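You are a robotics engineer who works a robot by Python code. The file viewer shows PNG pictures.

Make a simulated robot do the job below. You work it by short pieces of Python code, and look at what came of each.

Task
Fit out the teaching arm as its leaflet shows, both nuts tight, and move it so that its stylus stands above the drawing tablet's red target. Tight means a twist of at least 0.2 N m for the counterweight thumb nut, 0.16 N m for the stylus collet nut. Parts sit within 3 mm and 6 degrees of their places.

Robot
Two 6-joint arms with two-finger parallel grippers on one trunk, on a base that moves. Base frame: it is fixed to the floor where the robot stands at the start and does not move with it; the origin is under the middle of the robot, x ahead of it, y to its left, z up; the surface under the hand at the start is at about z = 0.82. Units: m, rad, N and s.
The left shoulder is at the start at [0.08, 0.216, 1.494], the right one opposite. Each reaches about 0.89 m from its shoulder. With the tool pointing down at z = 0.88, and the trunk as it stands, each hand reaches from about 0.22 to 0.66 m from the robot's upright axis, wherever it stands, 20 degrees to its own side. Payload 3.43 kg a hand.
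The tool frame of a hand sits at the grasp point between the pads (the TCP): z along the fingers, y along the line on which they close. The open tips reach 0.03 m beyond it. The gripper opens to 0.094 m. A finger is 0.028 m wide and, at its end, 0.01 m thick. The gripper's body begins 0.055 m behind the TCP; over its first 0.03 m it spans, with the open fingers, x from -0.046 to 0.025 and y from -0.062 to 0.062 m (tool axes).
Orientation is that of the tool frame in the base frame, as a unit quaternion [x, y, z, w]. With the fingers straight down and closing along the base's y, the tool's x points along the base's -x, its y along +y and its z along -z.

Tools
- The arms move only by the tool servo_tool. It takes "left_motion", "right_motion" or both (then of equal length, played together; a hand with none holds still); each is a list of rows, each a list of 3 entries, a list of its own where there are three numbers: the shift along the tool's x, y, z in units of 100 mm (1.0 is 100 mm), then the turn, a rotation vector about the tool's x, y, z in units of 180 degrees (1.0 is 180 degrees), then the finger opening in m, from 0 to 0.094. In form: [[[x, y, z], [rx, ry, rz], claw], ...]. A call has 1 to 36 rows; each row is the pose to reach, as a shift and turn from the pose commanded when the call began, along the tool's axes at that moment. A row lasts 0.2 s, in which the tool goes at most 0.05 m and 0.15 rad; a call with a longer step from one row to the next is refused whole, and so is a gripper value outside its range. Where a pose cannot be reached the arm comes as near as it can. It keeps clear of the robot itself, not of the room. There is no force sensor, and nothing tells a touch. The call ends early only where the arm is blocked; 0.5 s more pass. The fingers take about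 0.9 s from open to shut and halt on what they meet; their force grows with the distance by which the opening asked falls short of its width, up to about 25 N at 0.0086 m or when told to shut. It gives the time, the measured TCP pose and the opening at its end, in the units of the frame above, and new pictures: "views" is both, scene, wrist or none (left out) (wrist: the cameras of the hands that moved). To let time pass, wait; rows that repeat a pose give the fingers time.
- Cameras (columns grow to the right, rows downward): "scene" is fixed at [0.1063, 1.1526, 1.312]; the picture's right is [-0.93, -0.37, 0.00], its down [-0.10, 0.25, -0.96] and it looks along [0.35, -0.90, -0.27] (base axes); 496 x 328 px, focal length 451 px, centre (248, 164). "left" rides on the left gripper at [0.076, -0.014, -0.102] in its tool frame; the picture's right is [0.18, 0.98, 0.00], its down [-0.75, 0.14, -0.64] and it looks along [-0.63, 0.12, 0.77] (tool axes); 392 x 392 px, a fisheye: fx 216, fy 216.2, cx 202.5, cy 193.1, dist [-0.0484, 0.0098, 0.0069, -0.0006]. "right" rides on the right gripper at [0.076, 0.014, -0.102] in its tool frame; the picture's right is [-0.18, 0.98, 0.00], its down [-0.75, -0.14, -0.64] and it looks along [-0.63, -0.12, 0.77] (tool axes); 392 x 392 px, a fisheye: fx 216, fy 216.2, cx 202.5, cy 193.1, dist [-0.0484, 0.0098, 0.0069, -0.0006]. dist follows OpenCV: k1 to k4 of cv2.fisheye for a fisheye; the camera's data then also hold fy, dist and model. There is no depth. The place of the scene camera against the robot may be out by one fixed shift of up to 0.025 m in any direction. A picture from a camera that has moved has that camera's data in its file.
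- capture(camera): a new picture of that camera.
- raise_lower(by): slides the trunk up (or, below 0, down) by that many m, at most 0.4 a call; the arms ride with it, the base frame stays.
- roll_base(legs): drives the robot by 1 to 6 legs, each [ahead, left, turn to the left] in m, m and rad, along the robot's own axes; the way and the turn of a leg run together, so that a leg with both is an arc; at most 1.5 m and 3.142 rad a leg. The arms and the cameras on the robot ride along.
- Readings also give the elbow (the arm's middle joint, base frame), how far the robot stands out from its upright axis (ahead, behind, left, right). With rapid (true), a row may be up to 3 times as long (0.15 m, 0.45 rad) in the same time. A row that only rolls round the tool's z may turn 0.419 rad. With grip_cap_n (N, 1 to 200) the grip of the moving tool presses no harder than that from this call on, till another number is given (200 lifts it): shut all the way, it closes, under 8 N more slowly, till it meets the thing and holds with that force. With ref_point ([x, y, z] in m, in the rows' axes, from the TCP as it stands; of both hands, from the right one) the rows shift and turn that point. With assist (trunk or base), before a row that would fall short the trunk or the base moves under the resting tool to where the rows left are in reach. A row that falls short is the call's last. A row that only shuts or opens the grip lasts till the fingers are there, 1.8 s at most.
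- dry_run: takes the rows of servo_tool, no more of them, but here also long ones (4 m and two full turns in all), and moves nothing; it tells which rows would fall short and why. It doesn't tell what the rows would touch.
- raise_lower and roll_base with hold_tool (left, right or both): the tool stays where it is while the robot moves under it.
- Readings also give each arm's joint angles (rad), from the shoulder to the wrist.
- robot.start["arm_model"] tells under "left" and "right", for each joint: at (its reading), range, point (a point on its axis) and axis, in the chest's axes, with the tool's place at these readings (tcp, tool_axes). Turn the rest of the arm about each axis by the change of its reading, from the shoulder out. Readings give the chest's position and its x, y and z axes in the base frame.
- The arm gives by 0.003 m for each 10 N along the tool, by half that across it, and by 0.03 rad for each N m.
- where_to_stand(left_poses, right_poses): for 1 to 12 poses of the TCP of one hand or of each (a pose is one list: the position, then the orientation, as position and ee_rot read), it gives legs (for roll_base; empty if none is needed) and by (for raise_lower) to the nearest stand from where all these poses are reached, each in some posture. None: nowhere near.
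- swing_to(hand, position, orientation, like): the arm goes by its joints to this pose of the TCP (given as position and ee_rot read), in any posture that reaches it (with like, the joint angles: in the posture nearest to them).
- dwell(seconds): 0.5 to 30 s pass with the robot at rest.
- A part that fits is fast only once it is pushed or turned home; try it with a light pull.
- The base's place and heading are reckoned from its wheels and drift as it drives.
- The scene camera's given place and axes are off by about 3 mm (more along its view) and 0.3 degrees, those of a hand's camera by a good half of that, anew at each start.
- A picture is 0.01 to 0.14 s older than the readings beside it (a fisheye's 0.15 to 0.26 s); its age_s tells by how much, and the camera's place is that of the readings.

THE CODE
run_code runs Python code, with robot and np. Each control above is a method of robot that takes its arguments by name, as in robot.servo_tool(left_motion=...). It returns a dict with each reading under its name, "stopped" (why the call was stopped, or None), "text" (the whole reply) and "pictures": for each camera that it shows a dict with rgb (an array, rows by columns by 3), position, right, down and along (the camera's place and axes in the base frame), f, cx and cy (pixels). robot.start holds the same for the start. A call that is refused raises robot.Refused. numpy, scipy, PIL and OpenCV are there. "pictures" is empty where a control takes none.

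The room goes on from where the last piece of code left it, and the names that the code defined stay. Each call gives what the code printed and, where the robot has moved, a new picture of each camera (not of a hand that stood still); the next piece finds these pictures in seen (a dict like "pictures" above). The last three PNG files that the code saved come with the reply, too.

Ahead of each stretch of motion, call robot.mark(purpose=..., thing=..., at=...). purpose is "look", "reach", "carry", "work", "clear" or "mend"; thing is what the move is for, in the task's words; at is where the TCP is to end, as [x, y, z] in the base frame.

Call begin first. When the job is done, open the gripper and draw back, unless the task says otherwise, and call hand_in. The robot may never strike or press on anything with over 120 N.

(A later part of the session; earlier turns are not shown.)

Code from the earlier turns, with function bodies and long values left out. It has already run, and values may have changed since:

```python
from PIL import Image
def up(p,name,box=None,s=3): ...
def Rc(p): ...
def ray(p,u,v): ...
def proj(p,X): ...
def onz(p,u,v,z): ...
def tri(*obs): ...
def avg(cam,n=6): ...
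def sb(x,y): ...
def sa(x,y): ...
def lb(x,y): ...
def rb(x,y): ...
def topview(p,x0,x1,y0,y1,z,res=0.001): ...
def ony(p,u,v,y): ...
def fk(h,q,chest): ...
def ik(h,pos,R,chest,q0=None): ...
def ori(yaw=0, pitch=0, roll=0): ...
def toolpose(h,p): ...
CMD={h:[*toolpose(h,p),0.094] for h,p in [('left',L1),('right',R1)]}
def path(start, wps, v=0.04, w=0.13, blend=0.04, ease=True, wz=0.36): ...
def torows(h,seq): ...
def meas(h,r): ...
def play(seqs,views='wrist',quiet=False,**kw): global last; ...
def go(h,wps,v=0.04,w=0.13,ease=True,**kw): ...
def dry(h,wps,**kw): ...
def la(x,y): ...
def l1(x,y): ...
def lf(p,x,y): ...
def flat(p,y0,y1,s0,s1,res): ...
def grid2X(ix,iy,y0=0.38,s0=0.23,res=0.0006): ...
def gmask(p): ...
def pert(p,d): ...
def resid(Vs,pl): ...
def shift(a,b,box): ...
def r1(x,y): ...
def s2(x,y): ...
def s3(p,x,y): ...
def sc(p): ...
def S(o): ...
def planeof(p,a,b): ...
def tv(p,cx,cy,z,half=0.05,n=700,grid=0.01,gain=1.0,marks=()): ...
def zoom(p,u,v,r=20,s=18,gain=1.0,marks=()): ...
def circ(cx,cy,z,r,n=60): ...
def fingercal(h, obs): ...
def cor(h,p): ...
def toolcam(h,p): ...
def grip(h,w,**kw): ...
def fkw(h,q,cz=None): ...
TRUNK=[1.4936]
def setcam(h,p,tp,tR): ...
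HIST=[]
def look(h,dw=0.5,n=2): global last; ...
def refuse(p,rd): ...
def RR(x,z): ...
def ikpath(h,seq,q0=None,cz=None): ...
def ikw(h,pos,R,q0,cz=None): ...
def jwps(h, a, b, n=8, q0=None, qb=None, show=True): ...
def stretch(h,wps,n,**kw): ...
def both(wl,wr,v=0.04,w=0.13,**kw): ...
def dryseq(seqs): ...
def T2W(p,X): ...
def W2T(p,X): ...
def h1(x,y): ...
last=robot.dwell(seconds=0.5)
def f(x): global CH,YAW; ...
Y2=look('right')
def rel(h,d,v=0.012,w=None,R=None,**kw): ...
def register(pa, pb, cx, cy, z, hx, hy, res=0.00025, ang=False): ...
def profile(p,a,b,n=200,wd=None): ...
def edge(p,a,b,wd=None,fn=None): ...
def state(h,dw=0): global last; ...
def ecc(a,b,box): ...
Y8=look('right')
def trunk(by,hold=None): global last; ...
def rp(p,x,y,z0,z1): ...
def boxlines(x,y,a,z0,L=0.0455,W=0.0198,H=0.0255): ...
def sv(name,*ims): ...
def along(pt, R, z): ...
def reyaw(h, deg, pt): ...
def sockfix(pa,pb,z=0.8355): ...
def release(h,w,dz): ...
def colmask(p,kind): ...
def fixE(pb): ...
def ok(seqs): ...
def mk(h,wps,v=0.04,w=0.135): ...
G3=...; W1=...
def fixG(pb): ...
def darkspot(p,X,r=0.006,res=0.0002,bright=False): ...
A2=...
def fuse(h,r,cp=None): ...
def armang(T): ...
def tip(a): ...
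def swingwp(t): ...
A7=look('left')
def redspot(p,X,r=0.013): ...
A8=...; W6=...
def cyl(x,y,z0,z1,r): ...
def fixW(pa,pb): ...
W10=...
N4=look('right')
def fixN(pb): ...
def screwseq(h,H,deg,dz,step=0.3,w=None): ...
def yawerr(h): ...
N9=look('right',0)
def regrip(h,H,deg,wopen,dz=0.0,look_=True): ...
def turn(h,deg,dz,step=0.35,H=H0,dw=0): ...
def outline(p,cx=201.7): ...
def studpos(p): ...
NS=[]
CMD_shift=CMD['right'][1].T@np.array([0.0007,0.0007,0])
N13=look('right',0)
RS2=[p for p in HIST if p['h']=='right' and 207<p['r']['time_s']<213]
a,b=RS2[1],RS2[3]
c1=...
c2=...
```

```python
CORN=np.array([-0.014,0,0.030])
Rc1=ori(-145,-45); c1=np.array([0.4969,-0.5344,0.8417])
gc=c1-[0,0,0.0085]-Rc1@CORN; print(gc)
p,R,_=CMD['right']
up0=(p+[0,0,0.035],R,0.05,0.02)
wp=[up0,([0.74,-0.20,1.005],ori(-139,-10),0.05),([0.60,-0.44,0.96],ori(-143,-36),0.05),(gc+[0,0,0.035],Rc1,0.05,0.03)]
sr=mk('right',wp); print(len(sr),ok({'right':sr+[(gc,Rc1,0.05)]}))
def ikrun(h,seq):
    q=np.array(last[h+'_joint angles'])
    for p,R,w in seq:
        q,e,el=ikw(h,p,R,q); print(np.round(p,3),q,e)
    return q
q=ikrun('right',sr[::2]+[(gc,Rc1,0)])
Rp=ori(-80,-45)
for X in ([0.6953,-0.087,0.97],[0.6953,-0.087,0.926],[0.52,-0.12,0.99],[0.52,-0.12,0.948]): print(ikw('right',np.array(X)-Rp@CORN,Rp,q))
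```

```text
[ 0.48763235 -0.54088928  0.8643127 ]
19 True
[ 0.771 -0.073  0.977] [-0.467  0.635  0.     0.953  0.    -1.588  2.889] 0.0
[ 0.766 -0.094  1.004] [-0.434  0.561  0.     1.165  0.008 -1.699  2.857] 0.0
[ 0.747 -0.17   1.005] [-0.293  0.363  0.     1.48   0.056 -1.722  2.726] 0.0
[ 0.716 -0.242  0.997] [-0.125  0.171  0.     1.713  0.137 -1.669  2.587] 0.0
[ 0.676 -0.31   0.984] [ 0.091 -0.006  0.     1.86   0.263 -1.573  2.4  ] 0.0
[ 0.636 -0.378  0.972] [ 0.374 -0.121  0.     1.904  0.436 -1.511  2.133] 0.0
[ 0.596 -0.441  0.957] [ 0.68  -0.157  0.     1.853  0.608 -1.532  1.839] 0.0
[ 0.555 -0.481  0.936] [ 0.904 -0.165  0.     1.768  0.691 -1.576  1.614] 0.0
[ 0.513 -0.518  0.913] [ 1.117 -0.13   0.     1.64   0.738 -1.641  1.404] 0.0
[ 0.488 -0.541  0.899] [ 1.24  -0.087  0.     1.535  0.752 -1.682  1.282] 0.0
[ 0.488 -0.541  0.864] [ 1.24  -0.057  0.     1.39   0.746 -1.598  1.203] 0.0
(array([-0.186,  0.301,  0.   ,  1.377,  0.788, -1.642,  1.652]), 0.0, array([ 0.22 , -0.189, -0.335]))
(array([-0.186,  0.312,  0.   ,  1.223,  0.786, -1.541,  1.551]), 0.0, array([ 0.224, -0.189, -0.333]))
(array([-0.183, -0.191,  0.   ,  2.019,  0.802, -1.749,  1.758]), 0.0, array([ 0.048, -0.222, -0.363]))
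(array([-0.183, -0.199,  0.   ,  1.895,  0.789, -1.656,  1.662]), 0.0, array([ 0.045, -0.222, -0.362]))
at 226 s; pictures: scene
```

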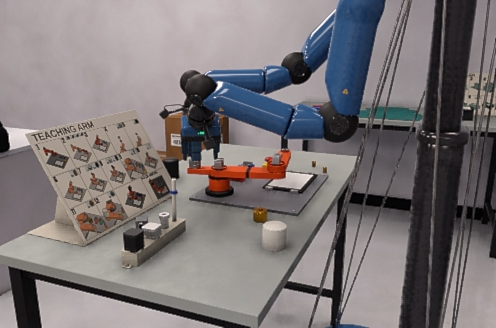

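```python
robot.mark(purpose='reach',thing='shoulder coupler',at=gc.tolist())
play({'right':sr},views=None); C1=look('right'); c_,d_,k_=darkspot(C1,c1,0.0065); print(c_,d_,k_)
print(tri((W10,303.8,35.3),(W1,302.9,58.9),(C1,*proj(C1,c_))))
sv('a.png',zoom(C1,202,150,45,8,1.2,marks=cyl(c_[0],c_[1],0.821,0.8417,0.008)))
```

```text
right t 230.2 cmd [ 0.4876 -0.5409  0.8993] err cam mm [ 2.3 -0.4 -0.1] err read [ 2.3 -0.4 -0.1] rot deg [-0.02 -0.06  0.4 ] w 0.0501 q [1.229, -0.079, 0.0, 1.529, 0.752, -1.681, 1.288] chest z 1.4835
right look tcp [ 0.4899 -0.5415  0.9001] err [ 2.3 -0.6  0.8] spread [[0.1, 0.1, -0.9], [-0.3, -1.1, -0.1], [0.2, 1.0, 1.0]] rot [-0.01  0.03  0.35] w 0.0501 t 230.7
[ 0.49529556 -0.53554875  0.8417    ] 0.006856238326635256 120.93891
(array([ 0.4956, -0.5365,  0.8465]), [0.0006, 0.0007, 0.0006])
at 231 s; pictures: scene, right, a.png
```

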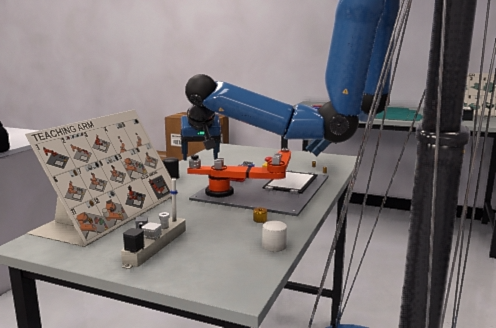

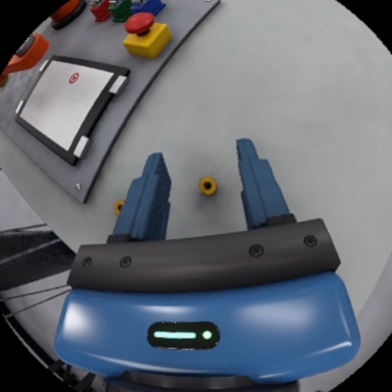

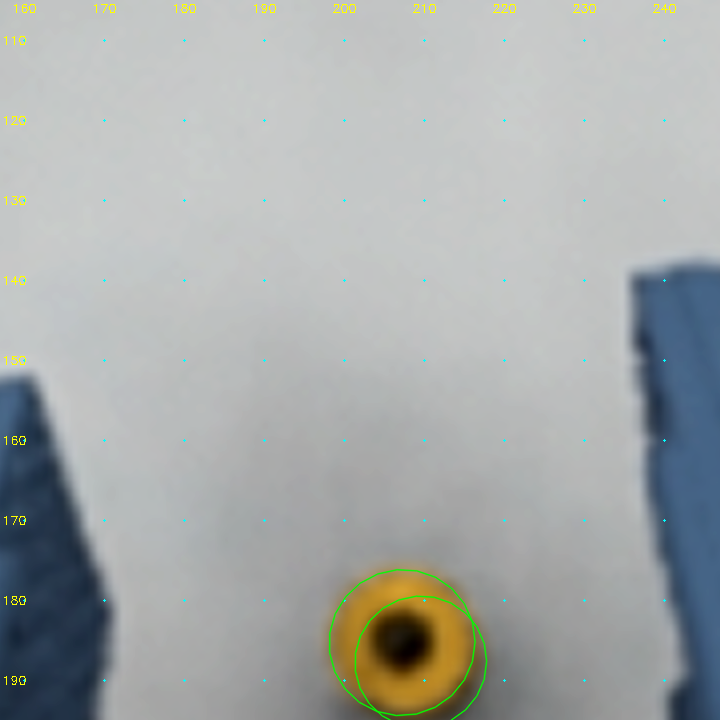

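```python
c1=np.array([0.4953,-0.5356,0.843]); gc=c1-[0,0,0.009]-Rc1@CORN-np.array([0.0022,-0.0006,0.0006])
go('right',[(gc,Rc1,0.05,0.013)],views=None,quiet=True)
C2=look('right'); c_,d_,k_=darkspot(C2,c1,0.006); print(c_,d_,k_,'corner',T2W(C2,CORN))
sv('a.png',zoom(C2,202,170,45,8,1.2,marks=cyl(c_[0],c_[1],0.821,0.843,0.008)+[T2W(C2,CORN+[0,0.025,0]),T2W(C2,CORN-[0,0.025,0])]))
```

```text
right look tcp [ 0.4872 -0.5417  0.8643] err [ 3.3 -0.3 -0.3] spread [[0.7, -0.3, 0.2], [-0.4, -0.3, -0.1], [-0.3, 0.6, -0.2]] rot [0.08 0.01 0.37] w 0.0501 t 232.4
[ 0.49510066 -0.53547078  0.843     ] 0.006796552852953599 140.90396 corner [ 0.49639704 -0.53514873  0.83314919]
at 232 s; pictures: scene, right, a.png
```

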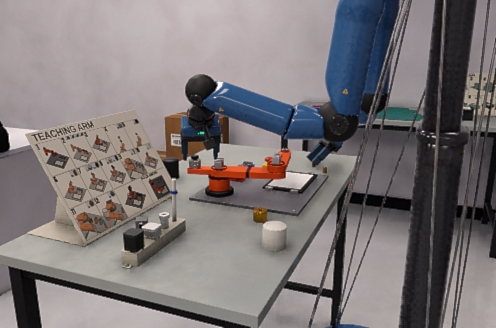

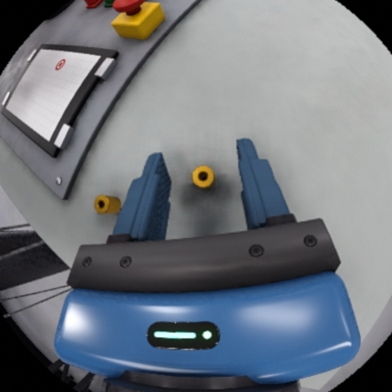

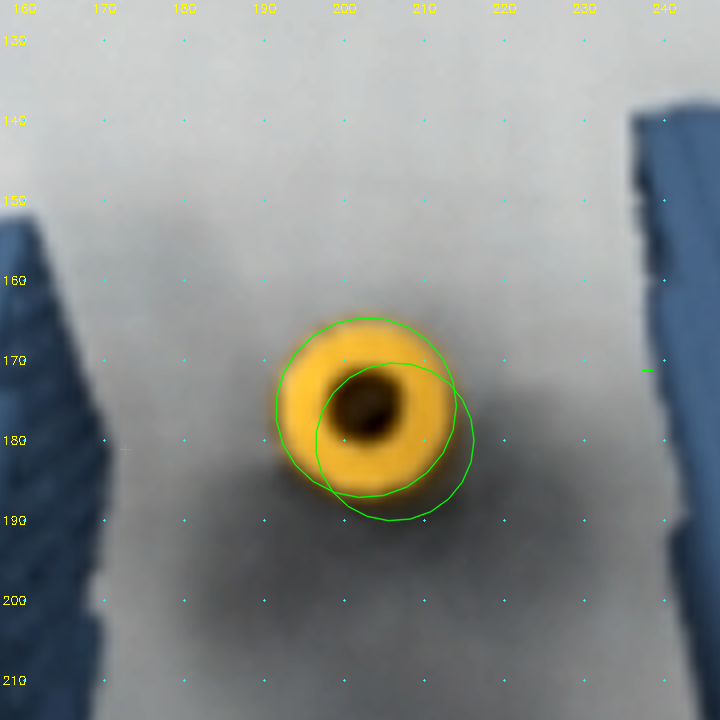

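```python
p,R,w=CMD['right']; p2=p+[-0.0014,-0.0006,0.0012]
play({'right':[(p2,R,w),(p2,R,0.0)]},views=None,quiet=True)
C3=look('right',0); c_,d_,k_=darkspot(C3,c1,0.006); print(c_,d_,k_,'corner',T2W(C3,CORN))
HC=W2T(C3,c_-[0,0,0.022]); HCT=W2T(C3,c_)
assert 0.011<last['right_width']<0.018
PIN1=np.array([0.6953,-0.087]); g=np.r_[PIN1,0.952]-Rp@HC
sr=mk('right',[(p2+[0.002,0.002,0.05],Rc1,0.0,0.022),([0.62,-0.40,0.985],ori(-122,-45),0.0),([0.695,-0.20,1.01],ori(-90,-45),0.0),(g+[0,0,0.006],Rp,0.0,0.03),(g,Rp,0.0,0.01)])
print(len(sr),ok({'right':sr}),g)
sv('a.png',zoom(C3,202,170,36,10,1.2,marks=cyl(c_[0],c_[1],0.821,0.843,0.008)))
```

```text
right look tcp [ 0.4849 -0.5428  0.866 ] err [ 2.5 -0.7  0.3] spread [[1.2, 0.8, -0.4], [-0.0, -0.4, -0.3], [-1.2, -0.4, 0.7]] rot [0.06 0.04 0.33] w 0.0146 t 233.5
[ 0.49369846 -0.53473885  0.843     ] 0.009280189804410598 97.20132 corner [ 0.49412733 -0.53620546  0.8349355 ]
19 True [ 0.69875672 -0.09838467  0.99704998]
at 234 s; pictures: scene, right, a.png
```

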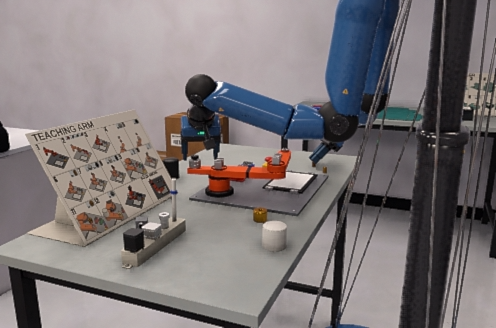

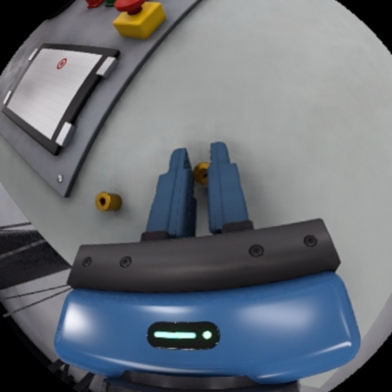

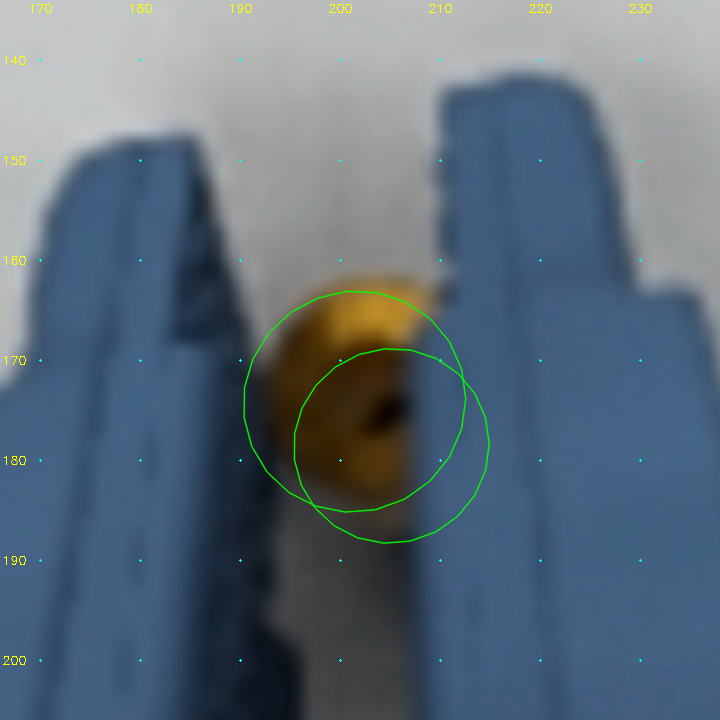

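```python
robot.mark(purpose='carry',thing='shoulder coupler',at=(g-[0,0,0.038]).tolist())
play({'right':sr},views=None); C4=look('right')
print(T2W(C4,HC))
sv('a.png',zoom(C4,202,170,40,11,1.3,marks=[T2W(C4,circ(0,0,0,0.008)@C3['tR']+HCT)]+cyl(*PIN1,0.9135,0.923,0.0025)),tv(C4,*PIN1,0.94,0.035,880,grid=0.005))
```

```text
right t 237.7 cmd [ 0.6988 -0.0984  0.997 ] err cam mm [ 1.8  0.9 -0.2] err read [ 1.8  0.9 -0.2] rot deg [-0.04  0.19 -0.09] w 0.0146 q [-0.183, 0.318, 0.0, 1.344, 0.787, -1.634, 1.642] chest z 1.4835
right look tcp [ 0.7004 -0.0975  0.9979] err [1.7 0.8 0.8] spread [[0.3, 0.2, -1.2], [-0.3, -1.4, 0.0], [0.0, 1.1, 1.1]] rot [-0.01  0.16 -0.08] w 0.0146 t 238.2
[ 0.69684414 -0.08616599  0.95283631]
at 238 s; pictures: scene, right, a.png
```

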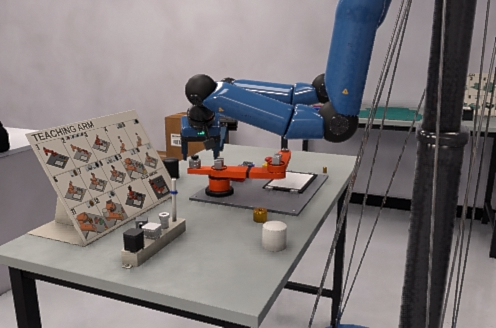

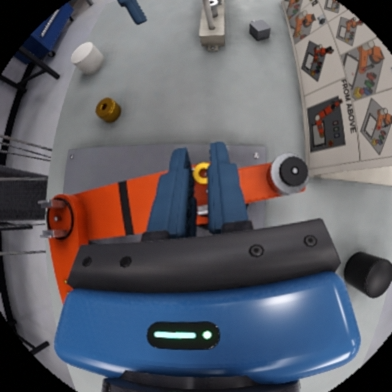

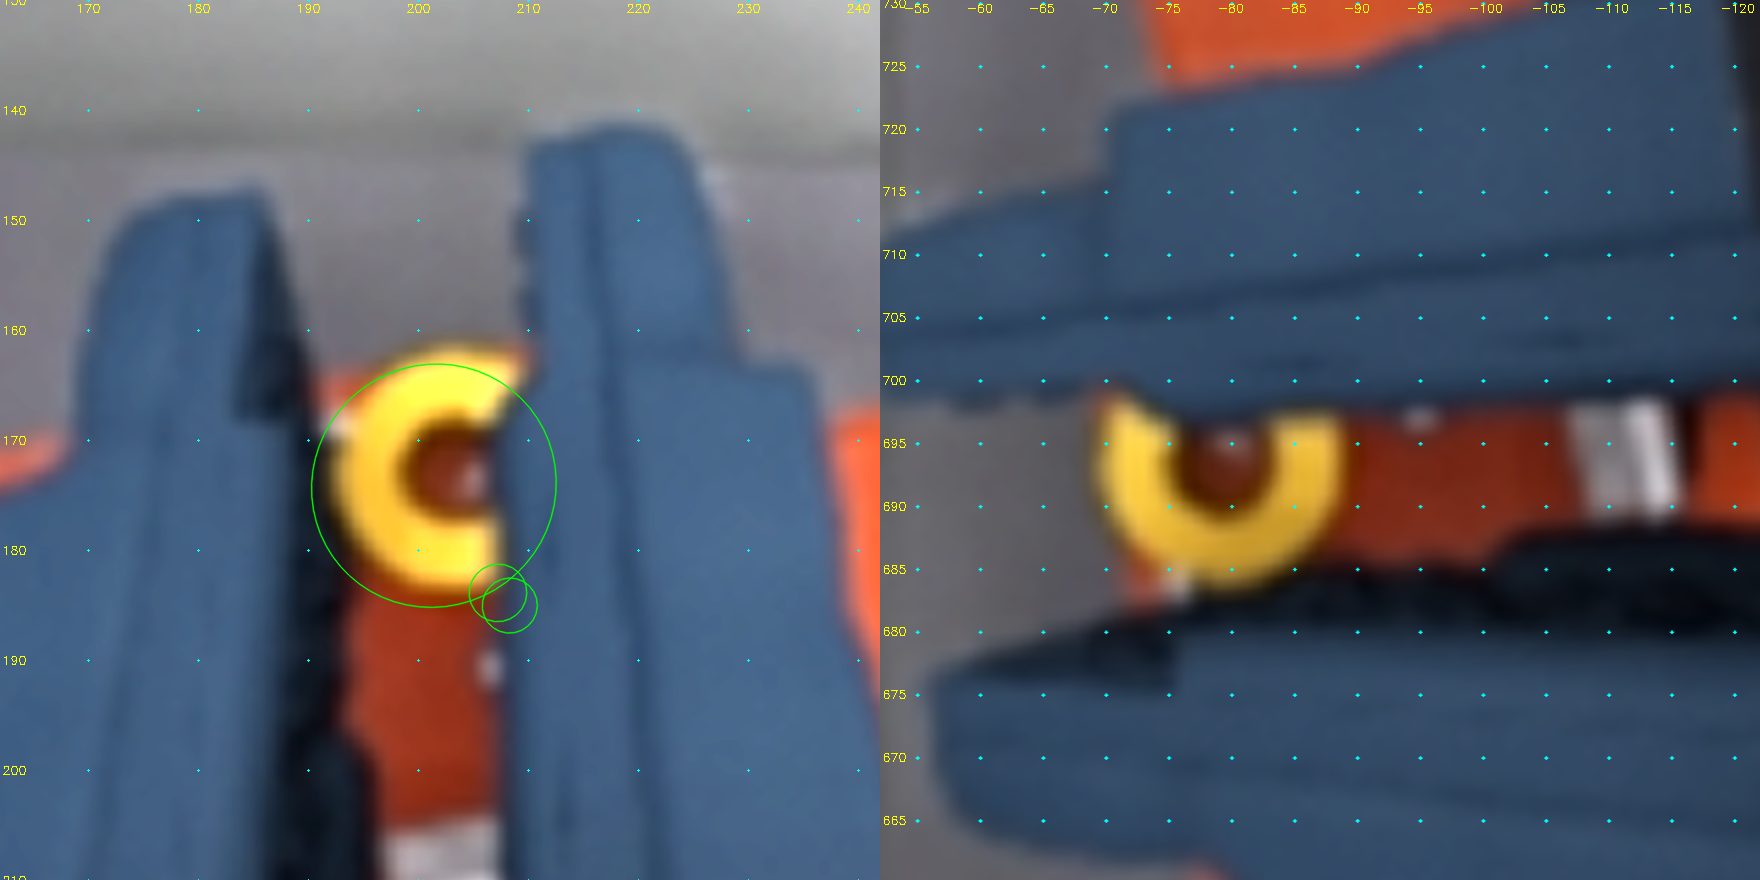

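```python
def tvz(x,y,z,ps,half=0.02,n=380): return [tv(p,x,y,z,half,n) for p in ps]
rows=[np.hstack(tvz(0.7715,-0.0735,0.951,[C4,N13,N9,N4])),np.hstack(tvz(0.752,-0.055,0.831,[C4,N13,N9,W6])),np.hstack(tvz(0.6953,-0.087,0.923,[C4,N13,N9,W6])),np.hstack(tvz(0.503,0.05,0.848,[C4,N13,G3,A2],0.03))]
Image.fromarray(np.vstack(rows)).save('a.png')
```

```text
at 238 s; pictures: a.png
```

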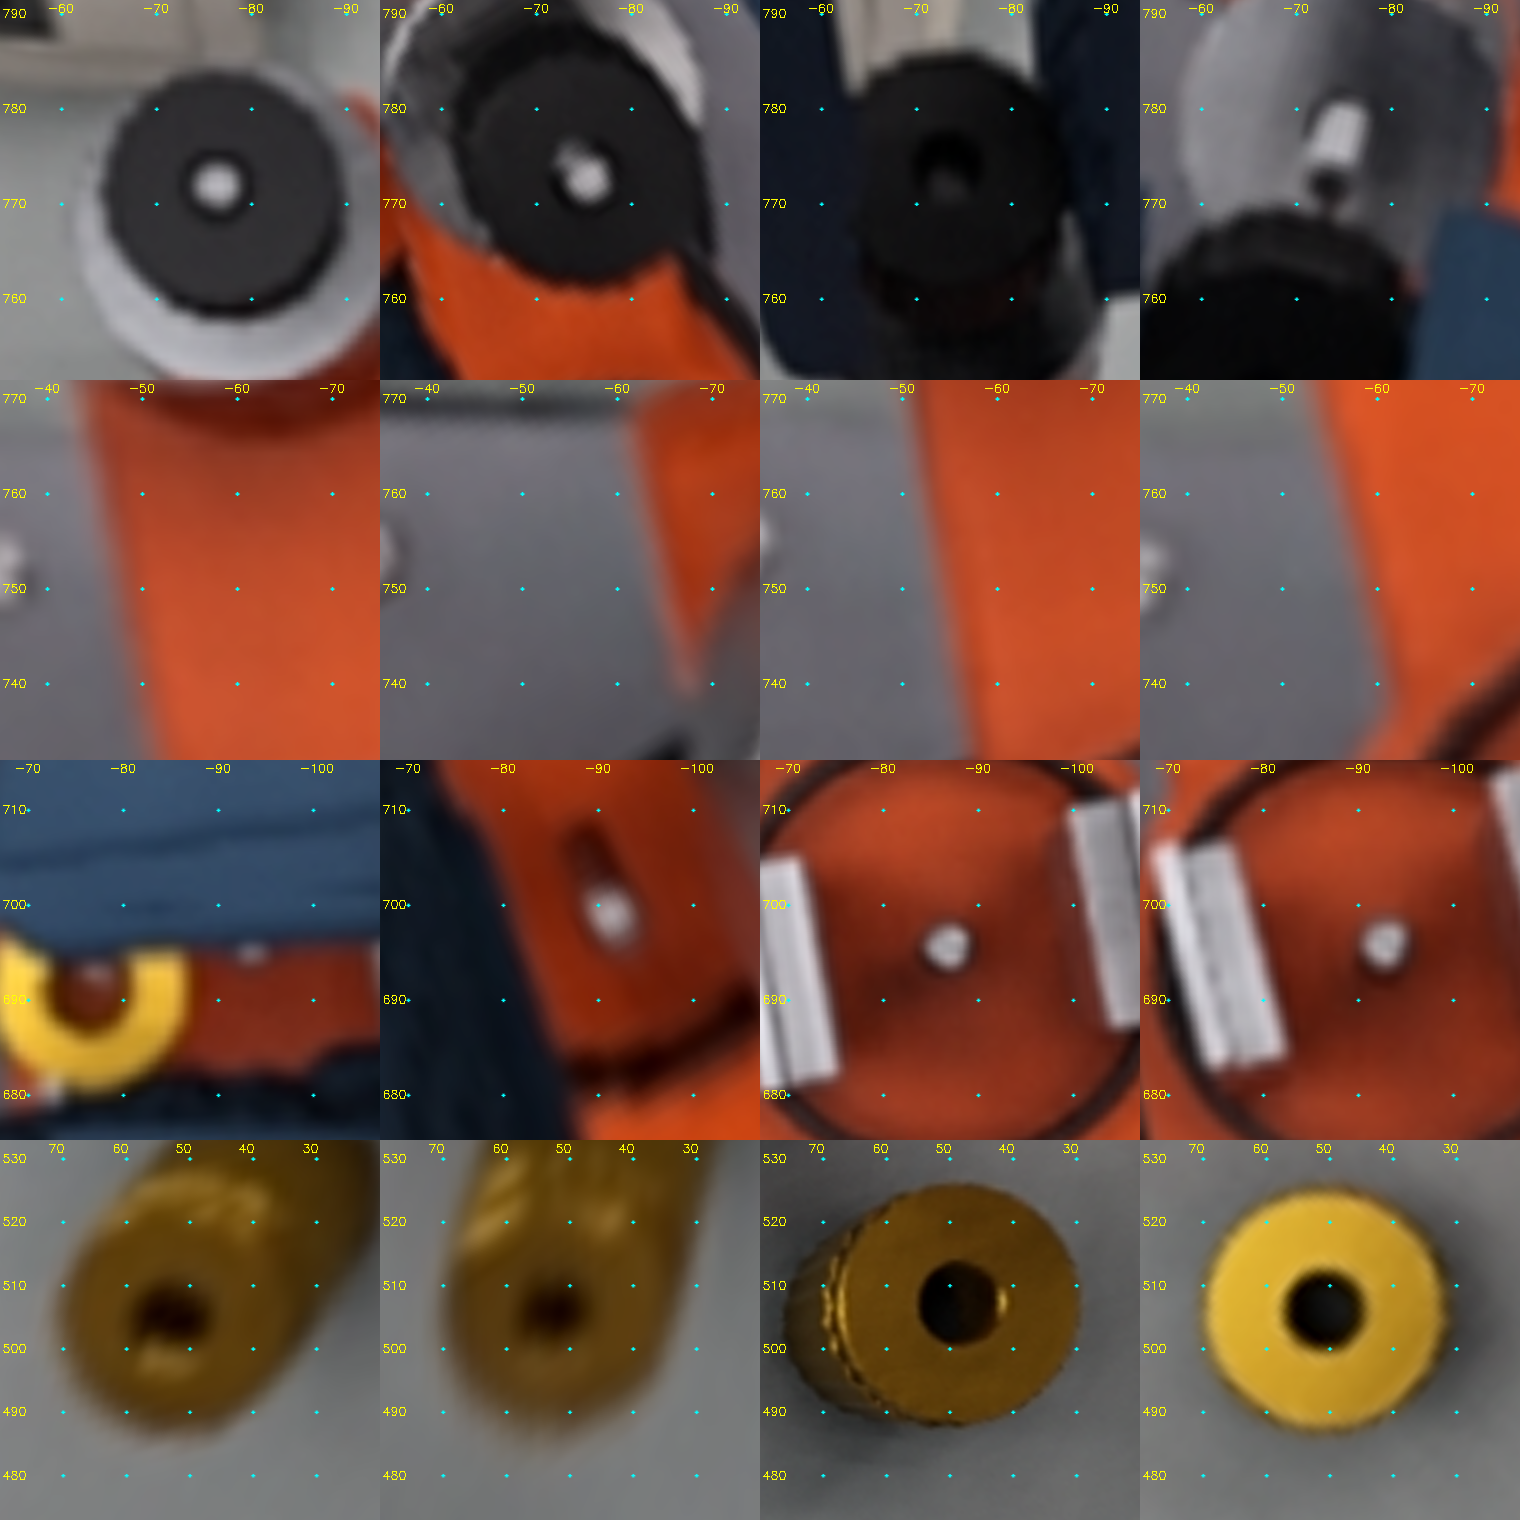

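```python
import inspect
print(CMD['right'][0], CMD['right'][2], TRUNK)
print('HCT',HCT,'HC',HC)
zt=T2W(C4,HCT)[2]
X=onz(C4,203.3,172.7,zt); print(X, T2W(C4,HCT))
print(state('right'))
print(C4.keys())
```

```text
[ 0.69875672 -0.09838467  0.99704998] 0.0 [1.4836]
HCT [-0.00794638 -0.00145444  0.02465123] HC [-0.02350282 -0.00142728  0.04020746]
[ 0.69826233 -0.08519558  0.97483628] [ 0.69687974 -0.08616593  0.97483628]
right cmd [ 0.6988 -0.0984  0.997 ] at [ 0.7004 -0.0981  0.9973] err [1.6 0.3 0.3] rot [-0.05  0.19 -0.08] w 0.0146 t 238.2
(array([ 0.70038761, -0.09811613,  0.99730498]), array([[-0.11941837,  0.98505389, -0.12412935],
       [ 0.6971871 ,  0.17221214,  0.69589736],
       [ 0.70687298, -0.00343846, -0.70733215]]))
dict_keys(['position', 'right', 'down', 'along', 'f', 'cx', 'cy', 'fy', 'dist', 'model', 'age_s', 'rgb', 'tp', 'tR', 'cor', 'raw', 'r', 'cmd', 'w', 'ps', 'h'])
at 238 s; pictures: none, as the robot has not moved
```

```python
HCT=W2T(C4,X); HC=W2T(C4,X-np.array([0,0,0.022]))
print(HCT,HC)
a=zoom(C4,203,182,r=45,s=9,marks=[circ(0.696,-0.0932,0.923,0.0025),circ(X[0],X[1],X[2],0.008)])
b=tv(W6,0.696,-0.0932,0.923,half=0.04,n=810,marks=[circ(0.696,-0.0932,0.923,0.0025)])
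sv('a.png',a,b)
from PIL import Image
sv('b.png',Image.fromarray(C4['rgb']).resize((900,900),Image.LANCZOS))
```

```text
[-7.43593661e-03  7.45933825e-05  2.51558445e-02] [-0.02299662  0.00013683  0.04070773]
Traceback (most recent call last):
  File "code116", line 5, in <module>
    b=tv(W6,0.696,-0.0932,0.923,half=0.04,n=810,marks=[circ(0.696,-0.0932,0.923,0.0025)])
  File "code20", line 27, in tv
    x,y,lx,ly,a=m; a=np.radians(a); cs=[px(x+i*lx/2*np.cos(a)-j*ly/2*np.sin(a),y+i*lx/2*np.sin(a)+j*ly/2*np.cos(a)) for i,j in [(1,1),(1,-1),(-1,-1),(-1,1)]]
    ^^^^^^^^^^^
ValueError: too many values to unpack (expected 5)
at 238 s; pictures: none, as the robot has not moved
```

```python
a=zoom(C4,203,182,r=45,s=9,marks=[circ(0.696,-0.0932,0.923,0.0025),circ(X[0],X[1],X[2],0.008)])
b=tv(W6,0.696,-0.0932,0.923,half=0.04,n=810,marks=[(0.696,-0.0932,0.0025)])
sv('a.png',a,b)
sv('b.png',Image.fromarray(C4['rgb']).resize((900,900),Image.LANCZOS))
```

```text
Traceback (most recent call last):
  File "code117", line 5, in <module>
    sv('b.png',Image.fromarray(C4['rgb']).resize((900,900),Image.LANCZOS))
    ~~^^^^^^^^^^^^^^^^^^^^^^^^^^^^^^^^^^^^^^^^^^^^^^^^^^^^^^^^^^^^^^^^^^^^
  File "code51", line 3, in sv
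    H=max(i.shape[0] for i in ims); Image.fromarray(np.hstack([np.pad(i,((0,H-i.shape[0]),(0,0),(0,0))) for i in ims])).save(name)
  File "code51", line 3, in <genexpr>
    H=max(i.shape[0] for i in ims); Image.fromarray(np.hstack([np.pad(i,((0,H-i.shape[0]),(0,0),(0,0))) for i in ims])).save(name)
          ^^^^^^^
AttributeError: 'Image' object has no attribute 'shape'. Did you mean: 'save'?
at 238 s; pictures: a.png
```

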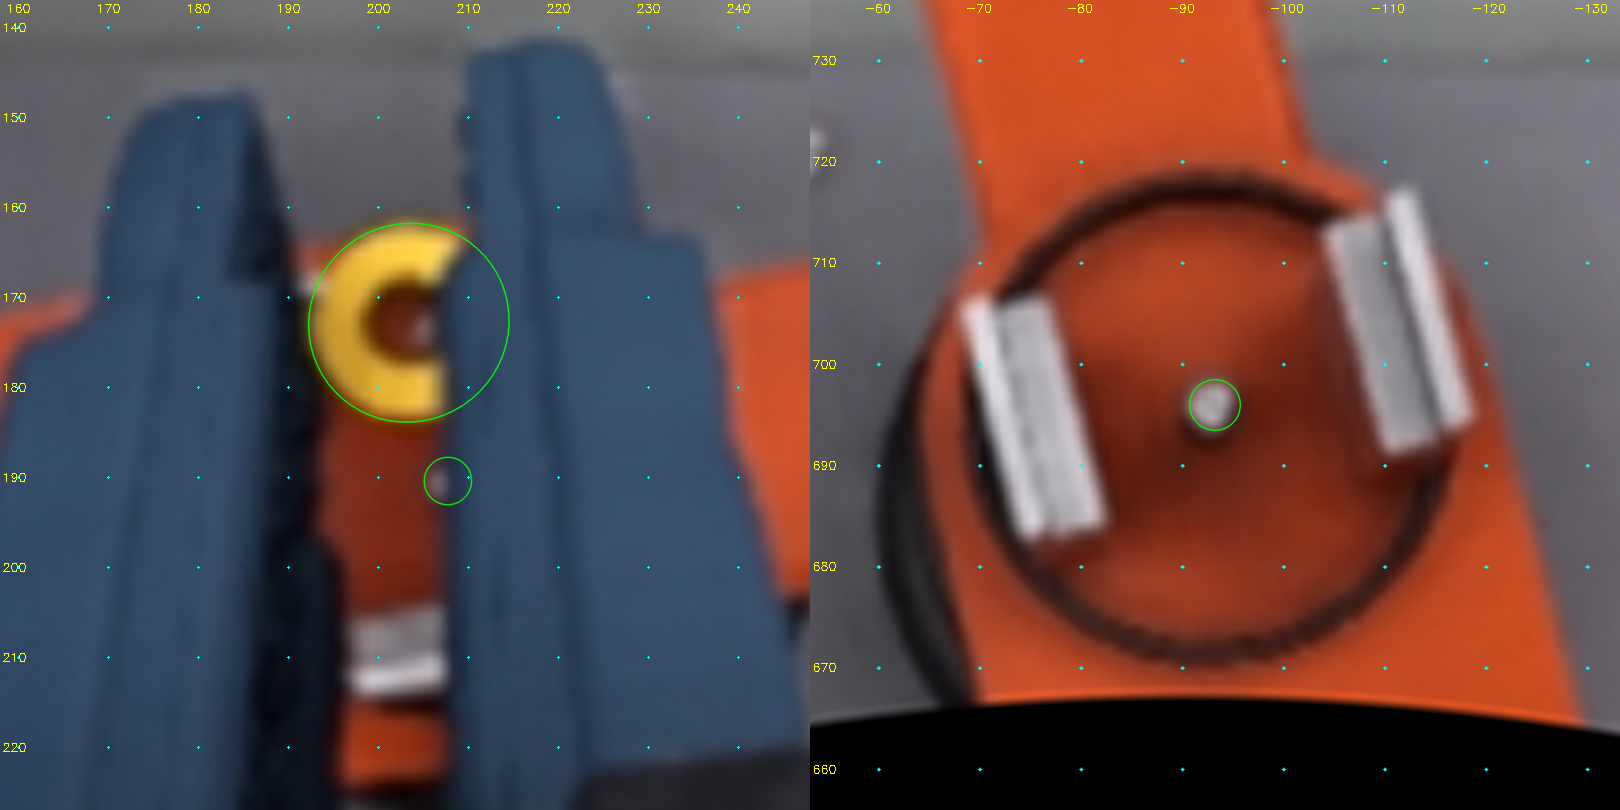

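```python
PIN1=np.array([0.696,-0.0932])
d=np.r_[PIN1-X[:2],0]
p0=CMD['right'][0].copy()
p1=p0+d+[0,0,-0.004]; p2=p0+d+[0,0,-0.025]
robot.mark(purpose='carry',thing='shoulder coupler',at=list(map(float,p2)))
go('right',[(p1,Rp,0.0,0.008),(p2,Rp,0.0,0.008)],views=None)
C5=look('right')
Xc=T2W(C5,HCT); print(Xc,T2W(C5,HC)); state('right')
a=zoom(C5,203,182,r=45,s=9,marks=[circ(0.696,-0.0932,0.923,0.0025),circ(Xc[0],Xc[1],Xc[2],0.008)])
L=look('left',dw=0)
u,v=proj(L,np.array([0.696,-0.0932,0.935]))
b=zoom(L,u,v,r=45,s=9,marks=[circ(0.696,-0.0932,0.923,0.0025)])
sv('a.png',a,b)
```

```text
right t 239.6 cmd [ 0.6965 -0.1064  0.972 ] err cam mm [ 1.7 -1.3 -0.7] err read [ 1.7 -1.3 -0.7] rot deg [-0.11  0.11 -0.11] w 0.0141 q [-0.162, 0.307, 0.0, 1.278, 0.785, -1.593, 1.571] chest z 1.4835
right look tcp [ 0.6979 -0.1082  0.9721] err [ 1.4 -1.9  0.1] spread [[0.1, 0.4, -0.7], [-0.4, -1.0, -0.1], [0.3, 0.6, 0.9]] rot [-0.02  0.15 -0.1 ] w 0.0141 t 240.1
[ 0.69577324 -0.09589506  0.94910204] [ 0.69577826 -0.0958967   0.92710204]
right cmd [ 0.6965 -0.1064  0.972 ] at [ 0.6978 -0.1085  0.9717] err [ 1.3 -2.2 -0.3] rot [-0.05  0.16 -0.13] w 0.0141 t 240.1
left look tcp [0.6603 0.1005 1.0191] err [ 0.3  0.5 -0.9] spread [[-1.1, -0.1, 0.2], [0.5, -0.6, 0.1], [0.6, 0.7, -0.3]] rot [-0.13 -0.31  0.11] w 0.0703 t 240.1
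at 240 s; pictures: scene, right, a.png
```

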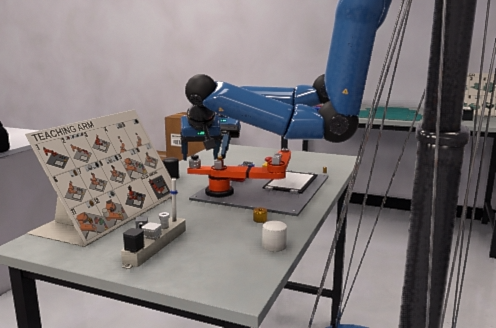

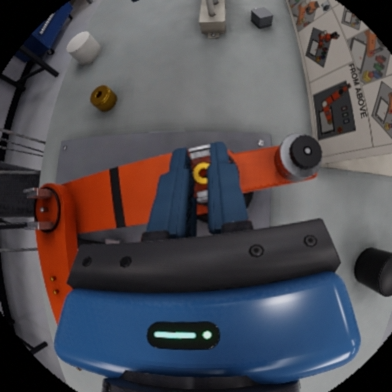

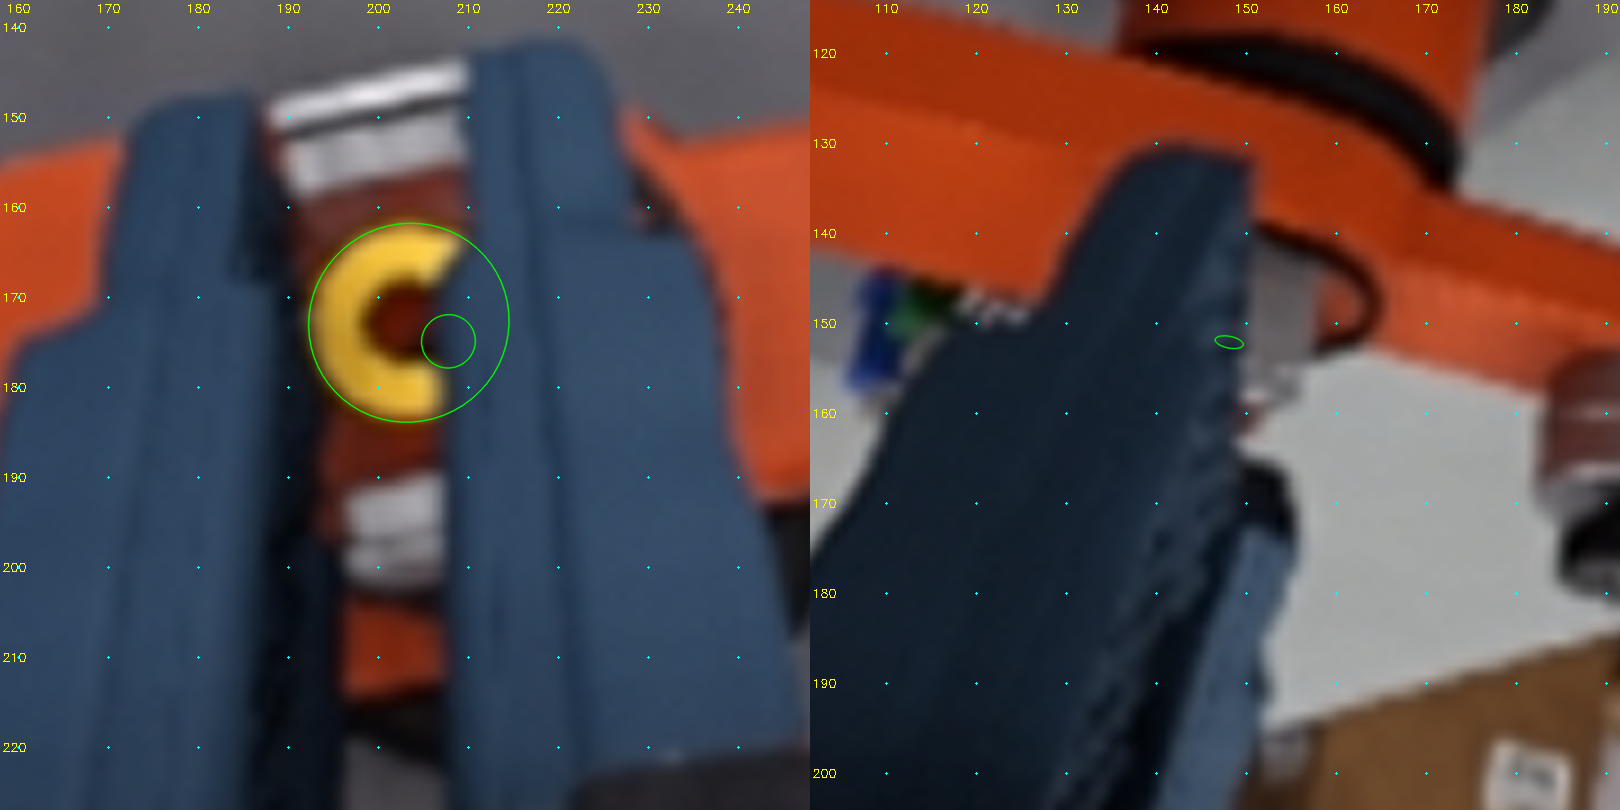

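```python
ims=[tv(p,0.696,-0.0932,0.938,half=0.03,n=640,grid=0.005,marks=[(0.696,-0.0932,0.0025),(0.696,-0.0932,0.013)]) for p in (W6,C4,C5)]
sv('a.png',*ims)
```

```text
at 240 s; pictures: a.png
```

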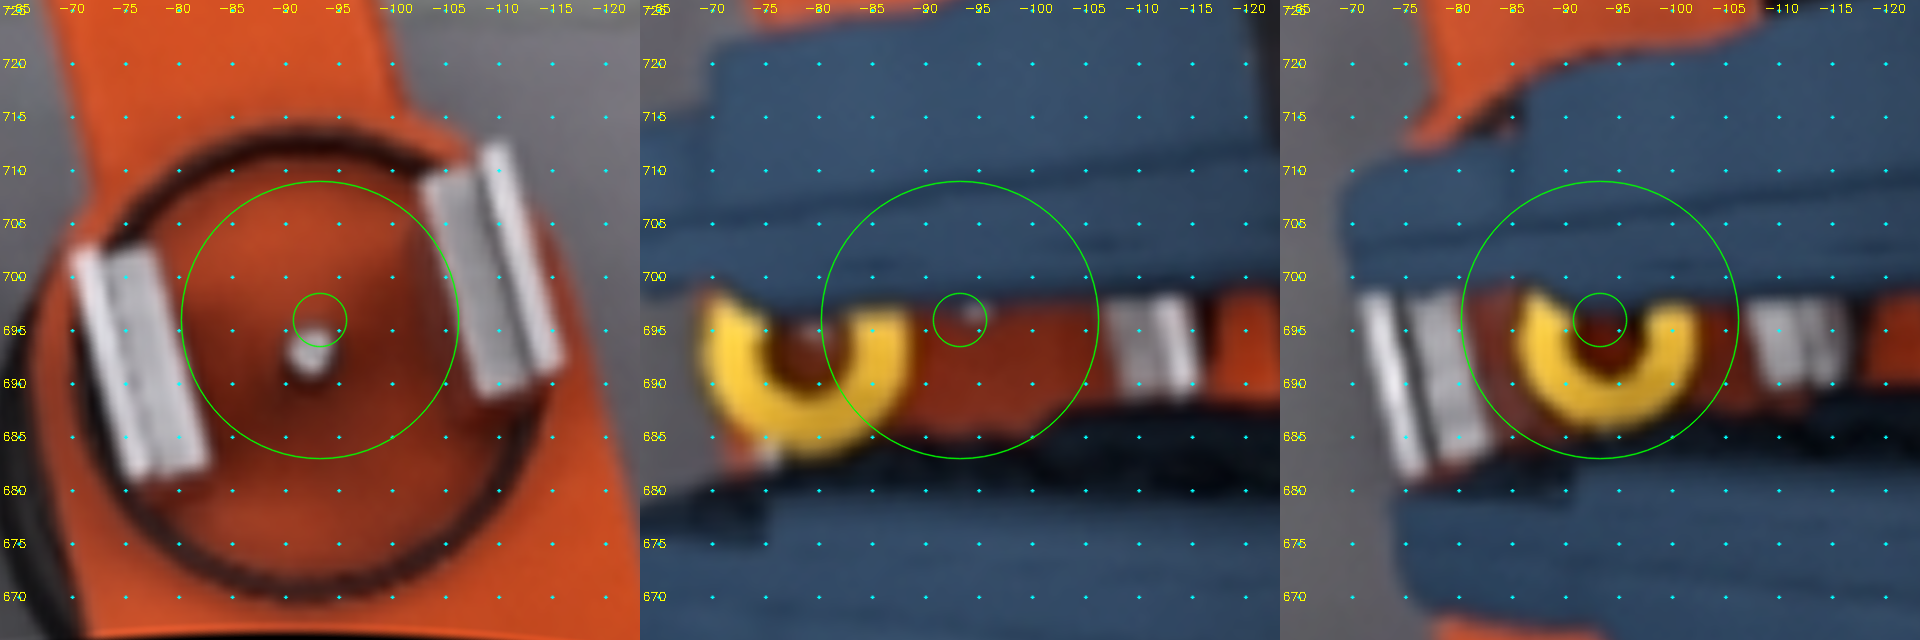

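```python
PIN1=np.array([0.6968,-0.0935])
rel('right',[0.001,0.002,-0.0015],v=0.004,views=None)
C6=look('right')
Xc=T2W(C6,HCT); print(Xc,T2W(C6,HC))
ims=[tv(p,PIN1[0],PIN1[1],0.938,half=0.03,n=640,grid=0.005,marks=[(PIN1[0],PIN1[1],0.0025),(PIN1[0],PIN1[1],0.013)]) for p in (C5,C6)]
ims.append(tv(C6,PIN1[0],PIN1[1],Xc[2],half=0.03,n=640,grid=0.005,marks=[(PIN1[0],PIN1[1],0.0035),(PIN1[0],PIN1[1],0.008)]))
sv('a.png',*ims)
```

```text
Traceback (most recent call last):
  File "code120", line 3, in <module>
    rel('right',[0.001,0.002,-0.0015],v=0.004,views=None)
    ~~~^^^^^^^^^^^^^^^^^^^^^^^^^^^^^^^^^^^^^^^^^^^^^^^^^^
  File "code42", line 3, in rel
    return go(h,[(CMD[h][0]+np.array(d,float),CMD[h][1] if R is None else R,CMD[h][2] if w is None else w,v)],views=None,quiet=True,**kw)
TypeError: go() got multiple values for keyword argument 'views'
at 240 s; pictures: none, as the robot has not moved
```

```python
rel('right',[0.001,0.002,-0.0015],v=0.004)
C6=look('right')
Xc=T2W(C6,HCT); print(Xc,T2W(C6,HC))
ims=[tv(p,PIN1[0],PIN1[1],0.938,half=0.03,n=640,grid=0.005,marks=[(PIN1[0],PIN1[1],0.0025),(PIN1[0],PIN1[1],0.013)]) for p in (C5,C6)]
ims.append(tv(C6,PIN1[0],PIN1[1],Xc[2],half=0.03,n=640,grid=0.005,marks=[(PIN1[0],PIN1[1],0.0035),(PIN1[0],PIN1[1],0.008)]))
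sv('a.png',*ims)
```

```text
right look tcp [ 0.7008 -0.1062  0.9701] err [ 3.3 -1.8 -0.4] spread [[-0.1, 0.9, -0.4], [-0.3, -0.7, 0.3], [0.4, -0.1, 0.1]] rot [ 0.02  0.13 -0.05] w 0.0141 t 241.3
[ 0.69865833 -0.09379812  0.94710268] [ 0.69867185 -0.0937844   0.92510269]
at 241 s; pictures: scene, a.png
```

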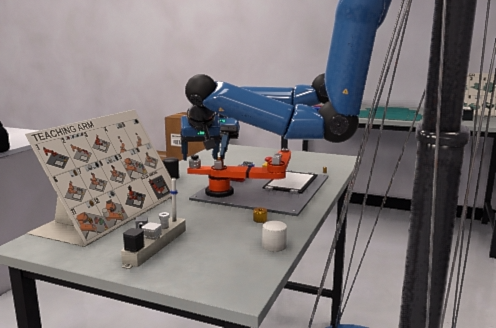

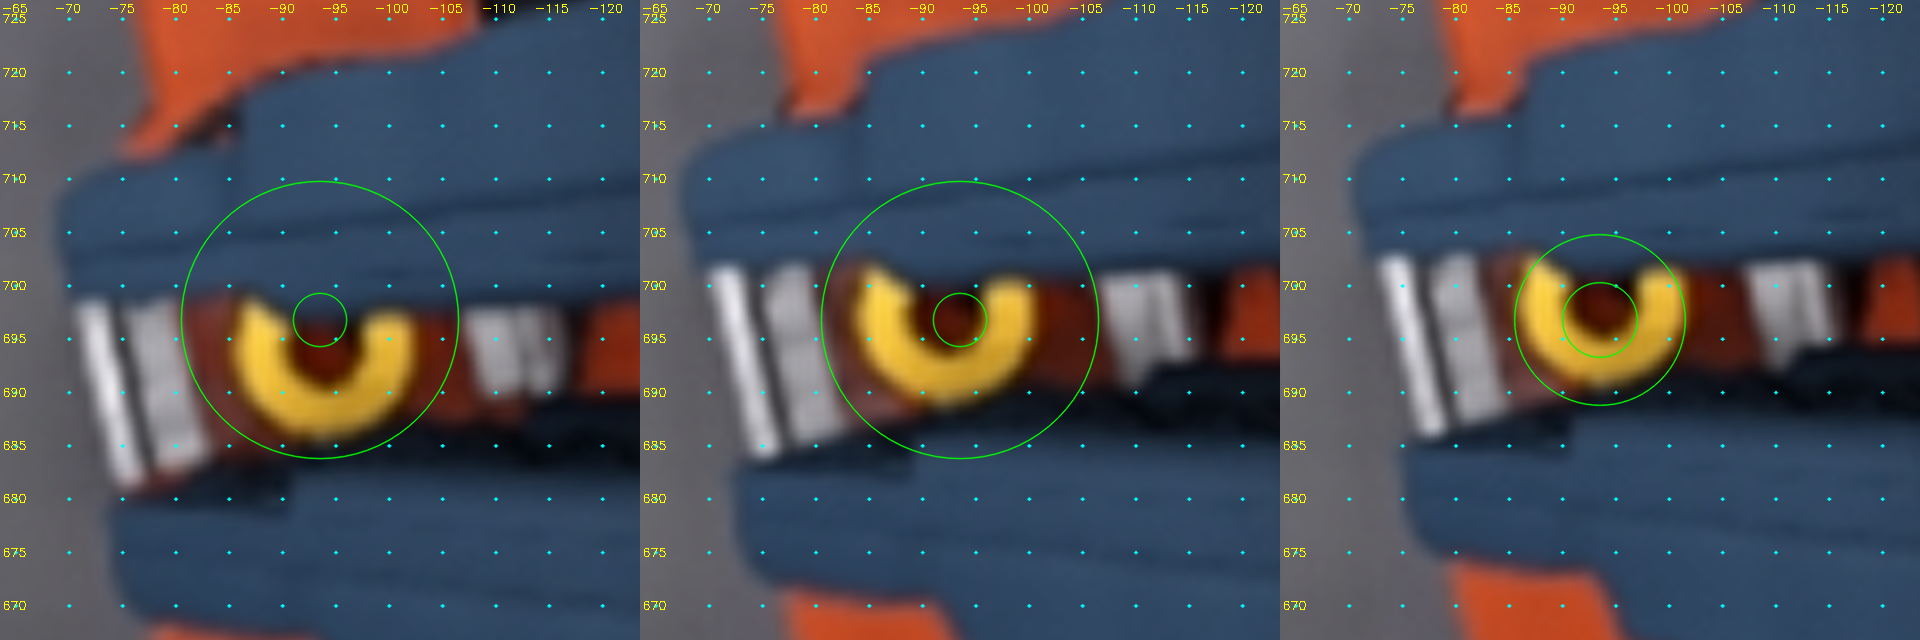

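```python
rel('right',[-0.002,0.0002,0.0],v=0.004)
C7=look('right')
Xc=T2W(C7,HCT); print(Xc,T2W(C7,HC))
ims=[tv(p,PIN1[0],PIN1[1],0.938,half=0.03,n=640,grid=0.005,marks=[(PIN1[0],PIN1[1],0.0025),(PIN1[0],PIN1[1],0.013)]) for p in (C5,C7)]
ims.append(tv(C7,PIN1[0],PIN1[1],Xc[2],half=0.03,n=640,grid=0.005,marks=[(PIN1[0],PIN1[1],0.0035),(PIN1[0],PIN1[1],0.008)]))
sv('a.png',*ims)
```

```text
right look tcp [ 0.6983 -0.1051  0.97  ] err [ 2.8 -0.9 -0.5] spread [[1.0, 0.5, -1.3], [-0.4, -1.3, 1.0], [-0.6, 0.8, 0.4]] rot [-0.01  0.12 -0.02] w 0.0141 t 242.4
[ 0.69614161 -0.09276561  0.9469999 ] [ 0.69615762 -0.09276457  0.9249999 ]
at 242 s; pictures: scene, a.png
```

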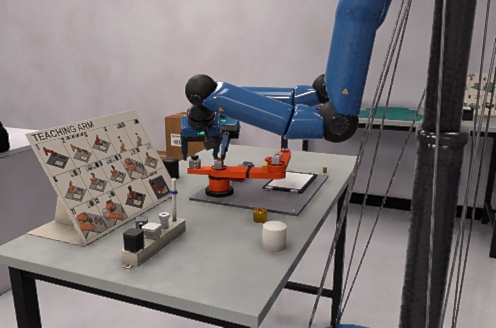

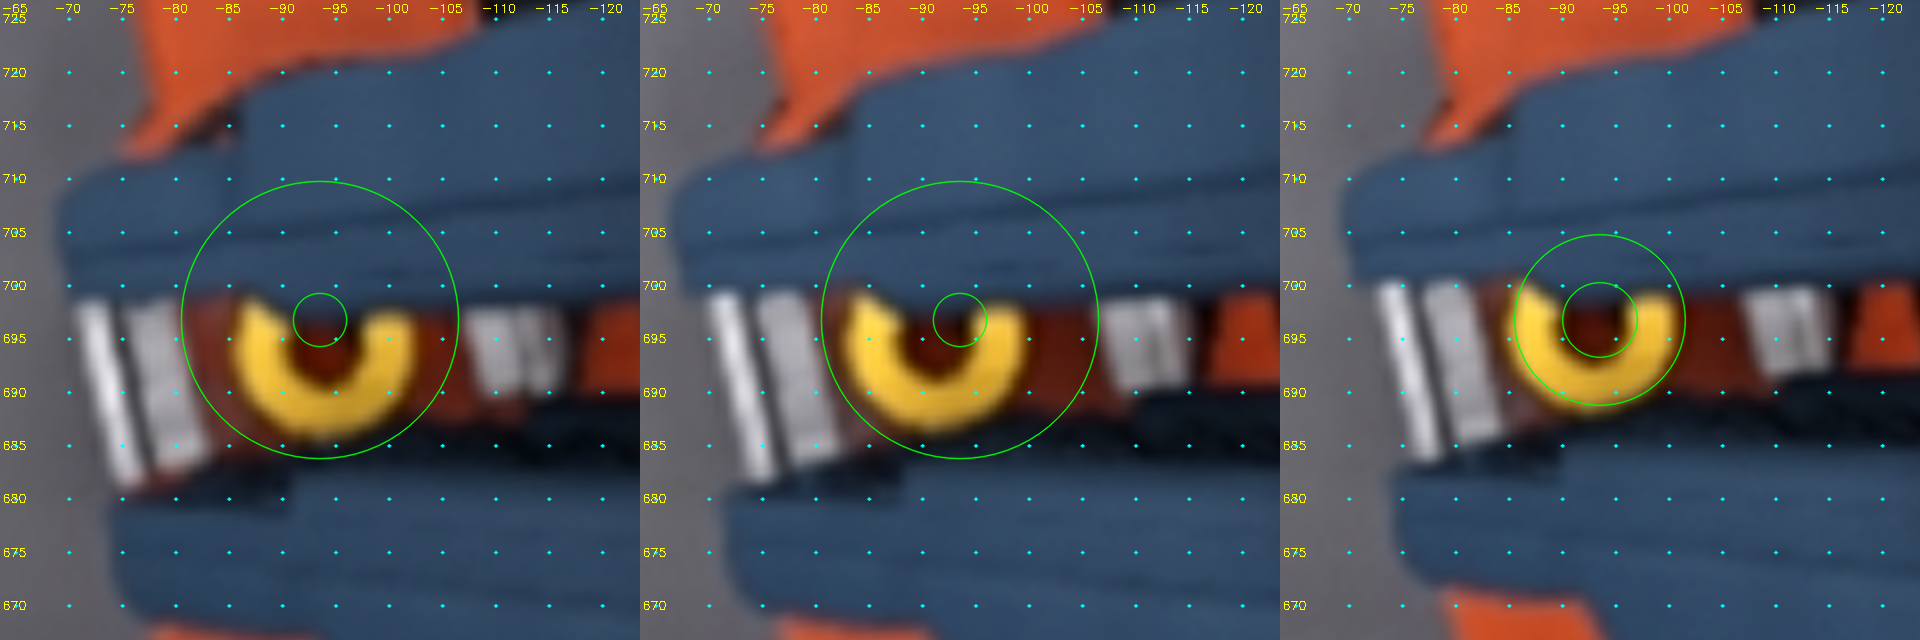

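```python
robot.mark(purpose='work',thing='shoulder coupler',at=list(map(float,CMD['right'][0]+[0,0,-0.0115])))
rel('right',[0,0,-0.008],v=0.003)
C8=look('right')
Xc=T2W(C8,HCT); print(Xc,T2W(C8,HC))
sv('a.png',zoom(C7,203,175,r=40,s=10),zoom(C8,203,175,r=40,s=10,marks=[circ(Xc[0],Xc[1],Xc[2],0.008)]))
```

```text
right look tcp [ 0.6976 -0.106   0.9619] err [ 2.1 -1.8 -0.6] spread [[0.4, -0.1, -0.2], [-0.5, -0.2, -0.9], [0.1, 0.4, 1.1]] rot [-0.03 -0.13 -0.13] w 0.0141 t 243.9
[ 0.69561323 -0.0936082   0.93885731] [ 0.69572577 -0.09361592  0.9168576 ]
at 244 s; pictures: scene, right, a.png
```

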